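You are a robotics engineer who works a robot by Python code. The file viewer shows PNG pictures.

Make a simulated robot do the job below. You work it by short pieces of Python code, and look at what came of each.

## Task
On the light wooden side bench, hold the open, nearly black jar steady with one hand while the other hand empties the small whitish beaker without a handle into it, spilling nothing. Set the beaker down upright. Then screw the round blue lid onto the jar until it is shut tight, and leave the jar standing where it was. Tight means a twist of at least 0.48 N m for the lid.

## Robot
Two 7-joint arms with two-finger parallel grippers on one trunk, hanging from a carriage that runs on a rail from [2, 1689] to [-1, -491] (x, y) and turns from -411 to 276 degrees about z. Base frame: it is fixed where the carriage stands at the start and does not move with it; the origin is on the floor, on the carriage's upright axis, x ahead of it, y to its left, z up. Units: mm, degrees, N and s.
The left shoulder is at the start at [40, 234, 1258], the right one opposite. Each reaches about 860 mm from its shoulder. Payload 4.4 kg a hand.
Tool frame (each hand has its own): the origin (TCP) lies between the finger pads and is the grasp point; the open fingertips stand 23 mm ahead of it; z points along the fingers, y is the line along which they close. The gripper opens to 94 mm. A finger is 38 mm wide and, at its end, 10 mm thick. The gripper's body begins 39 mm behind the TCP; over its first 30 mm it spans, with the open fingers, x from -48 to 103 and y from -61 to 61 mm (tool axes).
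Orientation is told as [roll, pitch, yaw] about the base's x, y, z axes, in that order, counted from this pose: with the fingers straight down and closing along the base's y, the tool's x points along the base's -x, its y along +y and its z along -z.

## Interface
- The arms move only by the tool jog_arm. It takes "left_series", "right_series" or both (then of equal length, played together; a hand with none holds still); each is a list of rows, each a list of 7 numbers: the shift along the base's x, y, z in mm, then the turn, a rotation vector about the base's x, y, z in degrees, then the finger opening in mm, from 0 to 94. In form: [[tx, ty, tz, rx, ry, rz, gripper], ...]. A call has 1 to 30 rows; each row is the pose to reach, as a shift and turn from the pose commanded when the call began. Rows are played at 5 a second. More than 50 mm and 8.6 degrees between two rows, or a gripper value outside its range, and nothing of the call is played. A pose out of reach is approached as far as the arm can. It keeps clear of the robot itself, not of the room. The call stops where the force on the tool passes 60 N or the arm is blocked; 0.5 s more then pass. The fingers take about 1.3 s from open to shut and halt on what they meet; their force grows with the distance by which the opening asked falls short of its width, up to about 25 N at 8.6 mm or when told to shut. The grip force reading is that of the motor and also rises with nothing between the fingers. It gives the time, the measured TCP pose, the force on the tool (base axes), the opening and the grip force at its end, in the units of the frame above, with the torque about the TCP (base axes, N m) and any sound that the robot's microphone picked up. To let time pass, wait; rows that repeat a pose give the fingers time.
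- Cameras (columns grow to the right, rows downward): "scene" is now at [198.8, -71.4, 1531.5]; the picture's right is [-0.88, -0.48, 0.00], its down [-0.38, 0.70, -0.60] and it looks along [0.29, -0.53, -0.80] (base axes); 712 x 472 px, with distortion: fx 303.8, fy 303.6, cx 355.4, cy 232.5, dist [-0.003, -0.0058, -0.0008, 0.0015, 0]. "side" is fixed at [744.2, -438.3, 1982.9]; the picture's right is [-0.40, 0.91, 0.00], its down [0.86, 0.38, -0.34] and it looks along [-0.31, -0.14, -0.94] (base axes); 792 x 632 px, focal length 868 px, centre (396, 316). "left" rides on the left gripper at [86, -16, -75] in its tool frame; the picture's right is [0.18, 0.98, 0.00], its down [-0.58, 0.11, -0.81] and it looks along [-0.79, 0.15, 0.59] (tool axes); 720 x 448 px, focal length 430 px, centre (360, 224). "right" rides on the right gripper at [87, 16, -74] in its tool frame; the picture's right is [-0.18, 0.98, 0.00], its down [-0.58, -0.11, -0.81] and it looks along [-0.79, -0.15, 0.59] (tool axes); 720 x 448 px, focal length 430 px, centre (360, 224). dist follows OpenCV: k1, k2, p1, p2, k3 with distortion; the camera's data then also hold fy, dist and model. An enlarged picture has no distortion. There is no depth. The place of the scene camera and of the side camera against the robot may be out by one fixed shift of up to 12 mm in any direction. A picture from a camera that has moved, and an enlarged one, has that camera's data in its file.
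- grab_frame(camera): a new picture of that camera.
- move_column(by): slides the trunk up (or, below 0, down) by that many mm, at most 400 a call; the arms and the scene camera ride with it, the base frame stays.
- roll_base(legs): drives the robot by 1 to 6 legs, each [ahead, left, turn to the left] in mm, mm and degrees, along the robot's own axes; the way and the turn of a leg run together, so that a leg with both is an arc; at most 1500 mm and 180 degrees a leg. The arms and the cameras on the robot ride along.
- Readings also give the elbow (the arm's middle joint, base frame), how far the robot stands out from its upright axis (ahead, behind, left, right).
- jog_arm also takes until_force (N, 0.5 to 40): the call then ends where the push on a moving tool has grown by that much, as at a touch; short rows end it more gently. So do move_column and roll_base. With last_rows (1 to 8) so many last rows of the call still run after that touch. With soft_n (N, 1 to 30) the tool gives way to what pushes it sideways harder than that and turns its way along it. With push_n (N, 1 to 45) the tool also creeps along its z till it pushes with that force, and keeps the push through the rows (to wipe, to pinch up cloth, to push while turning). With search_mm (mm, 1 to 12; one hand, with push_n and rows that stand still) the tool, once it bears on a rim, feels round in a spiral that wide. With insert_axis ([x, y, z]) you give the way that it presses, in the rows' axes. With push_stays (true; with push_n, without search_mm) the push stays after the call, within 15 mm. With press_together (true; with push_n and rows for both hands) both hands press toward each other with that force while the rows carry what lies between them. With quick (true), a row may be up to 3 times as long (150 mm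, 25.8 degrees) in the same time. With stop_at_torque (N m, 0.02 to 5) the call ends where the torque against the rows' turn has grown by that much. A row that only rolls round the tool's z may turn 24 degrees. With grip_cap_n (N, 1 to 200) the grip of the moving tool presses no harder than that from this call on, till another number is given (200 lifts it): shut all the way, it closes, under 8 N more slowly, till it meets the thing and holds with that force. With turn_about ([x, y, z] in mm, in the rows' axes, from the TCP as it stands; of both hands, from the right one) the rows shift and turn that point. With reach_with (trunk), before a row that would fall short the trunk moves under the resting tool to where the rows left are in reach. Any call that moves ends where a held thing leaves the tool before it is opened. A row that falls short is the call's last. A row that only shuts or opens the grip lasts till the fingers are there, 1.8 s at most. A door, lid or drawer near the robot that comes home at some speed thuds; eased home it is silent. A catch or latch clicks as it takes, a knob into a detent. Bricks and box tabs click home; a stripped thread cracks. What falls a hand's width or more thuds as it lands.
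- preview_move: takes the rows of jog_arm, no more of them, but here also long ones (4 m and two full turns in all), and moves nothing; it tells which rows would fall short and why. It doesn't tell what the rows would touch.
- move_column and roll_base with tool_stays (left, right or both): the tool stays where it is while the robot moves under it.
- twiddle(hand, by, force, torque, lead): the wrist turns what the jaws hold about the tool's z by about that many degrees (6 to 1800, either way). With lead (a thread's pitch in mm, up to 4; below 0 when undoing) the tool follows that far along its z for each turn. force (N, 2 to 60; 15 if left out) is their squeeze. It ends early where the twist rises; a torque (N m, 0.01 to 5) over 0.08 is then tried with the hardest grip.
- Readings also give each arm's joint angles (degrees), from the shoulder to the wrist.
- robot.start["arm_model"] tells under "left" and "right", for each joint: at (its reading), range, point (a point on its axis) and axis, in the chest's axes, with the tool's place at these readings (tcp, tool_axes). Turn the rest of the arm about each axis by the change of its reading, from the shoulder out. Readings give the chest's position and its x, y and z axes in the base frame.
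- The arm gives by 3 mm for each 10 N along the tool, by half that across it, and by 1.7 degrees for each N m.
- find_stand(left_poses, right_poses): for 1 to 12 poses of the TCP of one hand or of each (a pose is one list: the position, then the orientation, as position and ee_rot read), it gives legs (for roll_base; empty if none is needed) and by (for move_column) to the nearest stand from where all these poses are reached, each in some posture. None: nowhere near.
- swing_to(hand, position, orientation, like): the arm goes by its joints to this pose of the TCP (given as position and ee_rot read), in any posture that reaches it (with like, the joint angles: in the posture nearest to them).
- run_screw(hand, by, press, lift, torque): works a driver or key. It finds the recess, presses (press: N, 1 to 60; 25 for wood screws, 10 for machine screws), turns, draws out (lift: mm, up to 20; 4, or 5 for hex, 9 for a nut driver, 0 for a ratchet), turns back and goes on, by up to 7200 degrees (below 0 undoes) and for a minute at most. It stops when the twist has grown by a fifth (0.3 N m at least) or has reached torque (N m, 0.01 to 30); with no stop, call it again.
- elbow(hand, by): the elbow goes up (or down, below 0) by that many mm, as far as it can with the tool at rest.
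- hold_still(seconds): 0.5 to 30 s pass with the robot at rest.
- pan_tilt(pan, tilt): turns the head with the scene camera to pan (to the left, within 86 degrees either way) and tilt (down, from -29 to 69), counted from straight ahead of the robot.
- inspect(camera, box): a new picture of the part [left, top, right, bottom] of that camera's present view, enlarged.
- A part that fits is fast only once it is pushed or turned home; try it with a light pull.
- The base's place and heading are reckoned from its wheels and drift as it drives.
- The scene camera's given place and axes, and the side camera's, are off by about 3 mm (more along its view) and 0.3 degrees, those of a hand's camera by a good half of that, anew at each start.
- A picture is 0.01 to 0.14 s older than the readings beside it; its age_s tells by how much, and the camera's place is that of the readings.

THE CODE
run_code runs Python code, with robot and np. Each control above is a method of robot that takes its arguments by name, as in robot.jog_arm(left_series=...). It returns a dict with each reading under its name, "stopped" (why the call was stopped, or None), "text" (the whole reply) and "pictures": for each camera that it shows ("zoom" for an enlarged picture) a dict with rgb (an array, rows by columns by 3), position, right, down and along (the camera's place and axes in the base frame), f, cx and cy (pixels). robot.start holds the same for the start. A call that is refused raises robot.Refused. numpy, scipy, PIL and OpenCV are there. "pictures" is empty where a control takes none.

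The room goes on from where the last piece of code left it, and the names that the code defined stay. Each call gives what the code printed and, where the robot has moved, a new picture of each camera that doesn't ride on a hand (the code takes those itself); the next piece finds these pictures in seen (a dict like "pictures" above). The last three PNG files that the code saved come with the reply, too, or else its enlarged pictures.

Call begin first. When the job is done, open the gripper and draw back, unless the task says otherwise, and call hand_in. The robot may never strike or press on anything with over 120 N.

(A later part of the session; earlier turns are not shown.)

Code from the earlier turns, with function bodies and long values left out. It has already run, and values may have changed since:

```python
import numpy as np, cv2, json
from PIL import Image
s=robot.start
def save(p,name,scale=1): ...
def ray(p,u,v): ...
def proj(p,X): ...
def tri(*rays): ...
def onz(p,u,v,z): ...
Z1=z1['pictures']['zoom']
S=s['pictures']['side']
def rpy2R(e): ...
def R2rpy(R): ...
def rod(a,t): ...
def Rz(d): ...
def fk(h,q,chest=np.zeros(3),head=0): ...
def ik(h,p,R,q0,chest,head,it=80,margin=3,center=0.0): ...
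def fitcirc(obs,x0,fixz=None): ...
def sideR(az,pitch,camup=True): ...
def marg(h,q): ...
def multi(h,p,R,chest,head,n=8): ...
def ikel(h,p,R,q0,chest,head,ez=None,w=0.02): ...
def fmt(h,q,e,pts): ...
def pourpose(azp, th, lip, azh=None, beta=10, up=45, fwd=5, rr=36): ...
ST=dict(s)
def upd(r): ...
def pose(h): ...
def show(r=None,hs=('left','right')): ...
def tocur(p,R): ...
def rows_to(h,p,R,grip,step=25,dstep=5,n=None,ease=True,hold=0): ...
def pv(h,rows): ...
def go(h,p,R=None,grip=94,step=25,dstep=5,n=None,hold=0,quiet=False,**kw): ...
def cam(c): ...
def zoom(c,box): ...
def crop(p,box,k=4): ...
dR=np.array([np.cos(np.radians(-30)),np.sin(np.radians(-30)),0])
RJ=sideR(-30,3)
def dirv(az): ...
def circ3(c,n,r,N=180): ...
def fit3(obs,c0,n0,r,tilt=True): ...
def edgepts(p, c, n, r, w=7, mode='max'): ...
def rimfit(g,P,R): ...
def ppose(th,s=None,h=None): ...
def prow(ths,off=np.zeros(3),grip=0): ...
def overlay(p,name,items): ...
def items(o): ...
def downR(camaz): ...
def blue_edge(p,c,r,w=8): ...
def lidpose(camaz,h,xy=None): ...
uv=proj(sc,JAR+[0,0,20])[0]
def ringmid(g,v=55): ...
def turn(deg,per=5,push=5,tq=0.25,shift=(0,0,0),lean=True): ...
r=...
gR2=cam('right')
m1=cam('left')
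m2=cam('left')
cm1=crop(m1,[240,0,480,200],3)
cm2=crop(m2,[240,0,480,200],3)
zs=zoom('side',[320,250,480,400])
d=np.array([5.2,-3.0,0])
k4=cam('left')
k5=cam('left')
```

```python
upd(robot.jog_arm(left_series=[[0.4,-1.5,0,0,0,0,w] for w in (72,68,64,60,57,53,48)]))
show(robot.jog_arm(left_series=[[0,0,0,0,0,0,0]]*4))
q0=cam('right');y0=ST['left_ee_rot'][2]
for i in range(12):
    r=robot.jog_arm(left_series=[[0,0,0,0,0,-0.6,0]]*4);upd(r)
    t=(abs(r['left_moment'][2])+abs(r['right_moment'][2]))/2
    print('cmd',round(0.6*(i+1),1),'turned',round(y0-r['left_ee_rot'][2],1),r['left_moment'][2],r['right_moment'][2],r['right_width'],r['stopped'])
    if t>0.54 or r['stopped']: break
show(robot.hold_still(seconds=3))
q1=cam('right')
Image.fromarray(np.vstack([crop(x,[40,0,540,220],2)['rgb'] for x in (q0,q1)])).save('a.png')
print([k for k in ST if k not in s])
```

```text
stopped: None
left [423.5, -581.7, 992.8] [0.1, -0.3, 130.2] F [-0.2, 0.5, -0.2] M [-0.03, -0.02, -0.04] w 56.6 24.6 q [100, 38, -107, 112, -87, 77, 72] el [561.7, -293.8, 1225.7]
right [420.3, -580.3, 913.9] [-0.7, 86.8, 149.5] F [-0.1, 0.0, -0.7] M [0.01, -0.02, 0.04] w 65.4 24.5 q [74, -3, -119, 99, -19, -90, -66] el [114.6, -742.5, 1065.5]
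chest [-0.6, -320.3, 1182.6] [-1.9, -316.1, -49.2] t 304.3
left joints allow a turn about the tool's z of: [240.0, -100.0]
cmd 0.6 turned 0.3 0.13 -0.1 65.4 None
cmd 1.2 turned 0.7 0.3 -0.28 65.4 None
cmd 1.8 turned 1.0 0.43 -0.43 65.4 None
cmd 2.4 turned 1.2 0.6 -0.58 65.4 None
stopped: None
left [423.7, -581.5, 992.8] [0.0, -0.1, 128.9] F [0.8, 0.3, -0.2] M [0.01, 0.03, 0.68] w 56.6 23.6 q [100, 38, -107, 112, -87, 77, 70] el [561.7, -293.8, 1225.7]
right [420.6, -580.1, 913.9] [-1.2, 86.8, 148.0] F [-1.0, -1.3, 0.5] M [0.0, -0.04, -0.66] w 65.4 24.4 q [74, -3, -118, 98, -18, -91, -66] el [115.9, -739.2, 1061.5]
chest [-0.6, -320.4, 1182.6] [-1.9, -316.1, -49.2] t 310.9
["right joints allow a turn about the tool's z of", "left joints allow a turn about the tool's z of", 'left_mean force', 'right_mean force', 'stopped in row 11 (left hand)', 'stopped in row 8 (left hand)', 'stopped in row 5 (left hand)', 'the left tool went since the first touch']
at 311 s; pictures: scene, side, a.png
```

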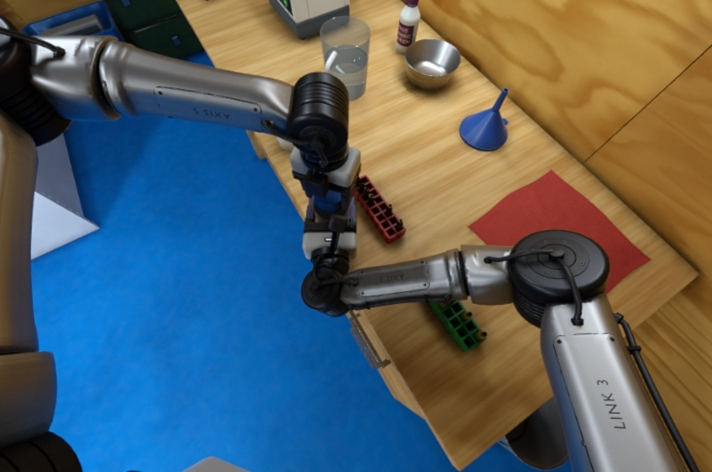

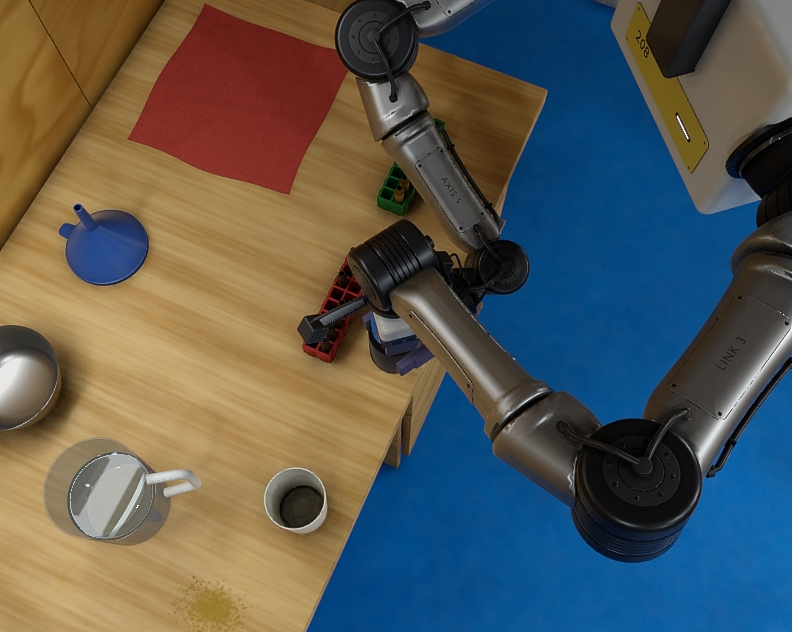

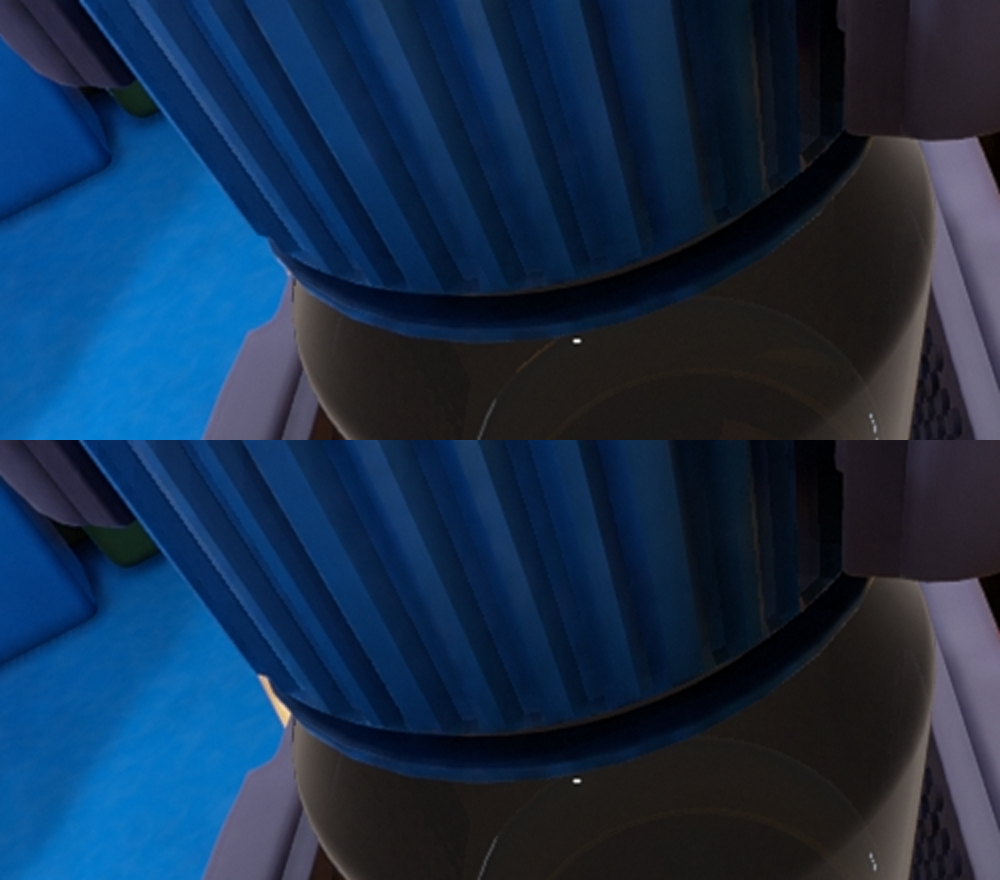

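```python
show(robot.jog_arm(left_series=[[0,0,0,0,0,0.8,0],[0,0,0,0,0,1.6,0],[0,0,0,0,0,1.6,0]]))
upd(robot.jog_arm(left_series=[[0,0,0,0,0,0,w] for w in (52,56,60,66,74,80,80,80)]))
P,R=pose('left')
go('left',P+[0,0,110],R,grip=80,n=12,quiet=True)
go('left',[640,-430,1180],R,grip=94,n=16)
upd(robot.jog_arm(right_series=[[0,0,0,0,0,0,w] for w in (58,62,66,70,76,84,92,92,92)]))
P,R=pose('right')
rows=rows_to('right',P-dR*45+[0,0,15],R,92,n=10);print(pv('right',rows))
show(robot.jog_arm(right_series=rows,until_force=5),('right',))
save(cam('right'),'r.png')
```

```text
stopped: None
left [423.3, -581.4, 992.9] [0.0, -0.1, 129.8] F [1.5, 1.4, 0.5] M [0.01, -0.04, 0.22] w 56.6 23.8 q [100, 38, -107, 112, -87, 77, 71] el [561.7, -293.8, 1225.7]
right [420.3, -579.9, 913.9] [-3.6, 86.8, 146.1] F [-0.9, -1.5, 0.7] M [0.03, -0.06, -0.2] w 65.4 24.9 q [74, -3, -119, 99, -19, -90, -66] el [115.9, -738.8, 1067.3]
chest [-0.5, -320.4, 1182.6] [-1.9, -316.1, -49.2] t 311.7
left joints allow a turn about the tool's z of: [240.0, -100.0]
stopped: None
left [639.9, -430.2, 1178.9] [0.0, -0.1, 129.4] F [0.2, 0.5, 0.0] M [0.01, 0.03, 0.01] w 94.0 0.1 q [118, 63, -102, 95, -76, 102, 30] el [560.0, -122.4, 1267.4]
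chest [-0.1, -321.0, 1183.0] [-1.9, -316.1, -49.2] t 320.3
left joints allow a turn about the tool's z of: [200.0, -140.0]
every row is in reach
stopped: None
right [383.3, -556.3, 929.4] [-0.3, 86.8, 149.7] F [0.2, -0.9, 0.0] M [0.0, -0.02, 0.0] w 92.1 0.0 q [74, -2, -119, 108, -20, -97, -69] el [107.0, -749.8, 1063.6]
chest [0.0, -321.0, 1183.0] [-1.9, -316.1, -49.2] t 326.2
right joints allow a turn about the tool's z of: [290.0, -140.0]
at 326 s; pictures: scene, side, r.png
```

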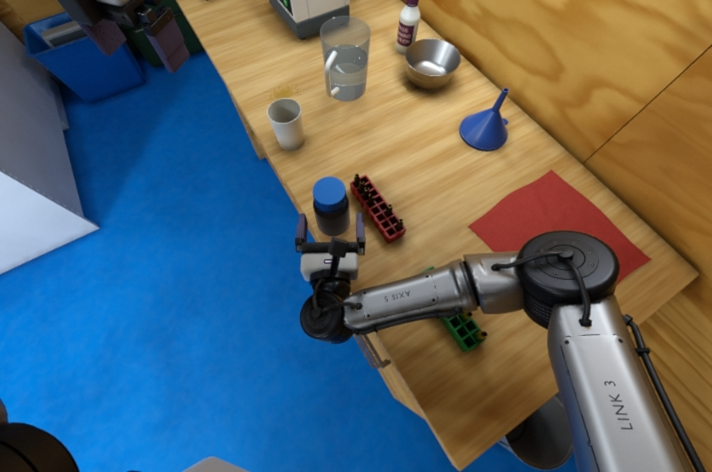

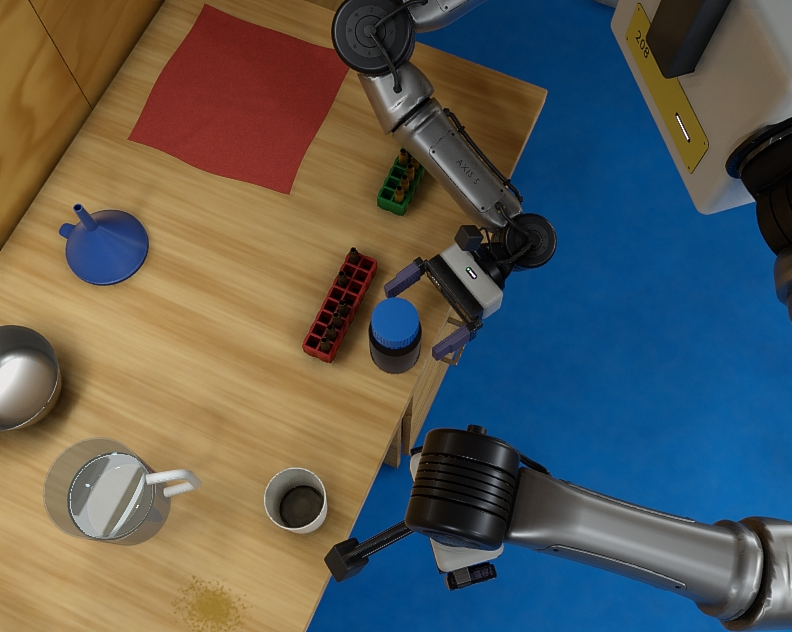

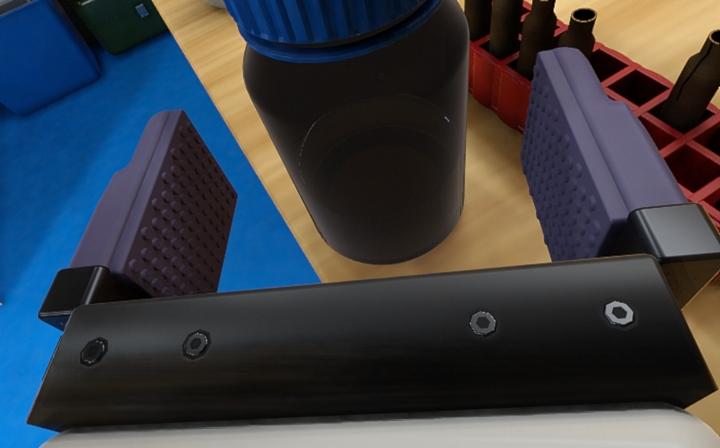

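```python
show(robot.move_column(by=200))
go('left',[700,-300,1330],pose('left')[1],n=10,quiet=True)
upd(robot.hold_still(seconds=2))
e1=zoom('side',[180,220,460,420]);e2=zoom('side',[220,430,380,560]);sd=cam('side')
Image.fromarray(np.hstack([Z1['rgb'],e1['rgb']]).astype(np.uint8)).save('a.png')
Image.fromarray(np.hstack([S['rgb'],sd['rgb']]).astype(np.uint8)).save('b.png')
robot.pan_tilt(pan=40,tilt=62)
sc=cam('scene');u=proj(sc,np.array([540,-590,900.]))[0]
save(zoom('scene',[max(0,u[0]-130),u[1]-85,u[0]+110,u[1]+75]),'c.png')
```

```text
stopped: None
left [640.5, -429.7, 1380.4] [0.0, -0.2, 129.5] F [-0.5, -0.8, -0.2] M [0.02, 0.01, 0.03] w 94.0 0.1 q [118, 63, -102, 95, -76, 102, 30] el [559.1, -119.4, 1469.0]
right [382.5, -556.8, 1128.2] [-0.4, 86.8, 149.6] F [0.3, -0.1, 0.9] M [-0.03, 0.0, -0.02] w 92.1 0.0 q [74, -2, -119, 108, -19, -98, -68] el [109.9, -748.4, 1265.3]
chest [-0.4, -321.5, 1383.9] [-1.9, -316.1, -49.2] t 329.4
at 335 s; pictures: scene, side, a.png, b.png, c.png
```

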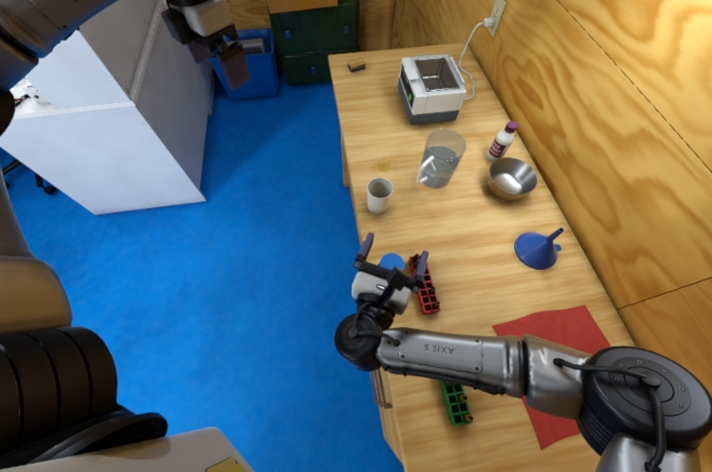

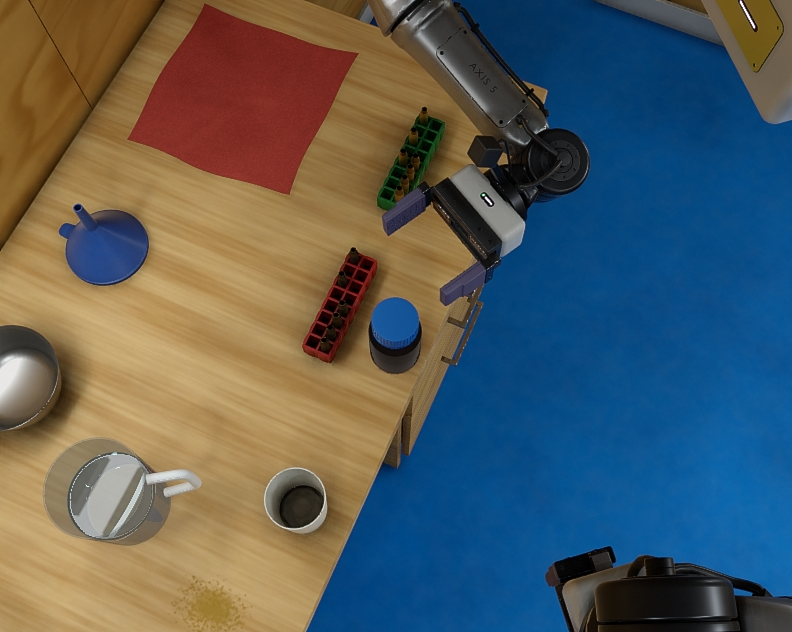

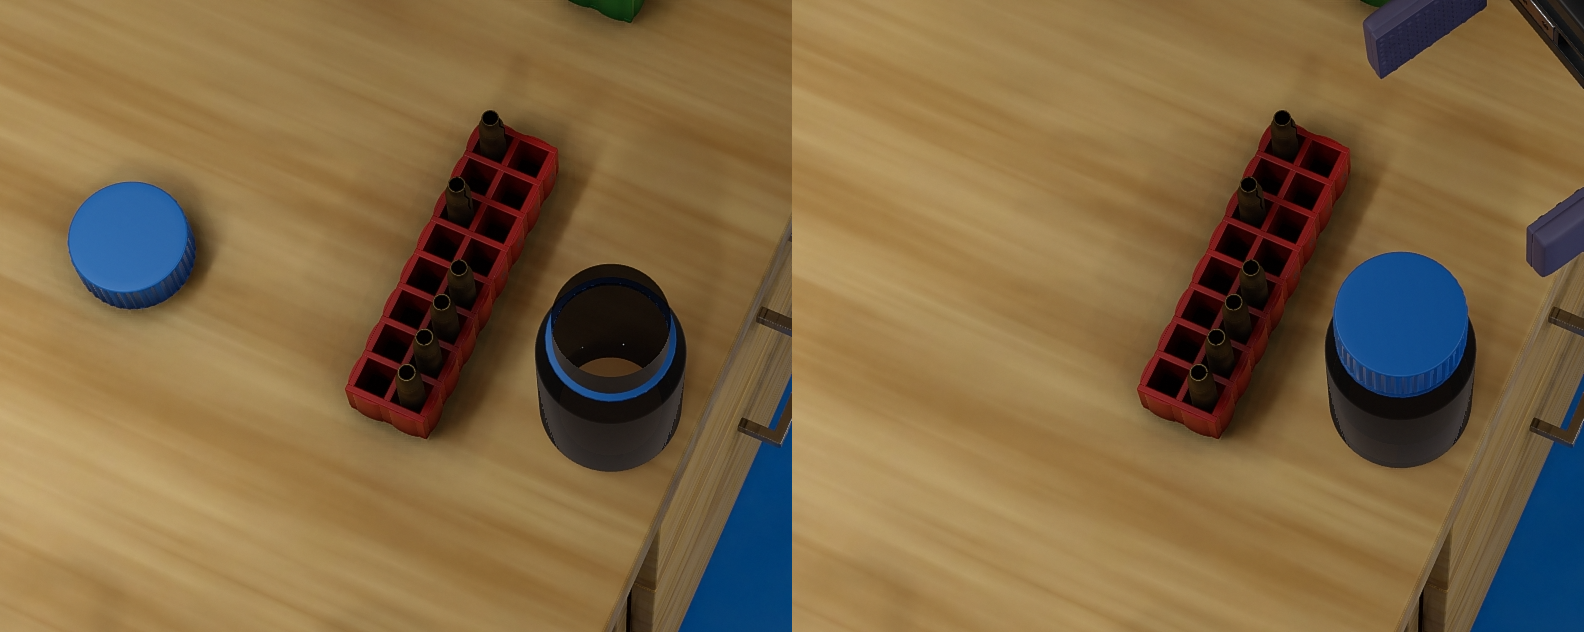

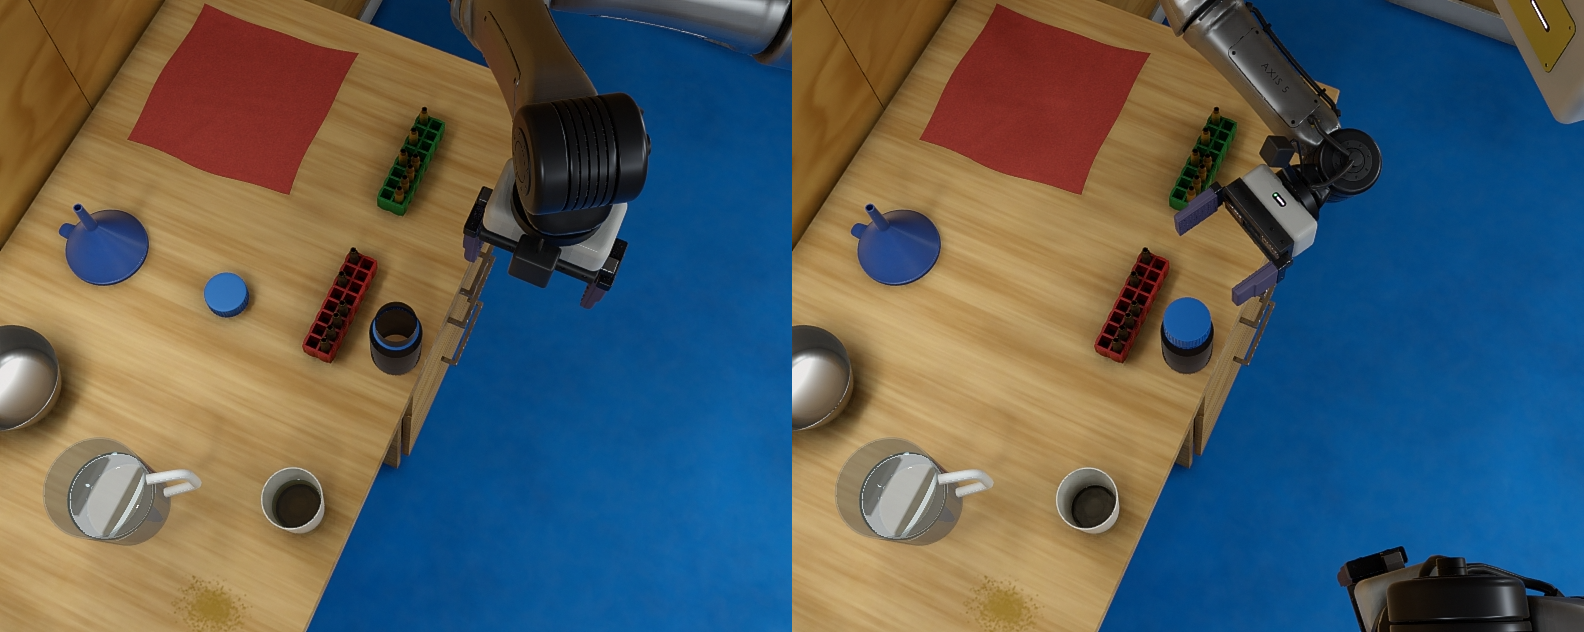

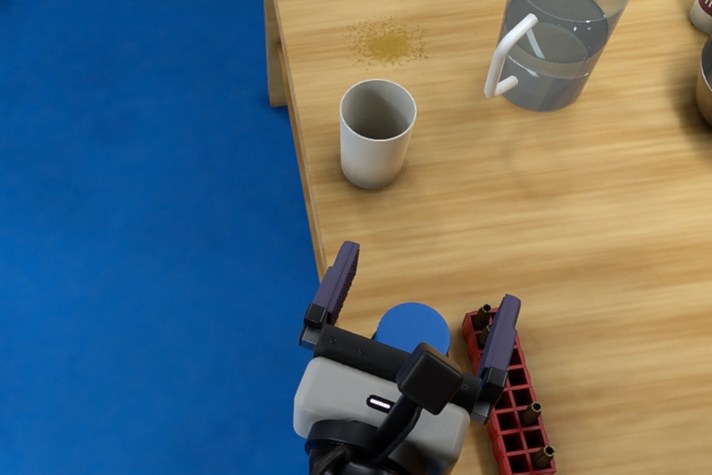

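Request:
hand_in()

```text
Handed in.
```

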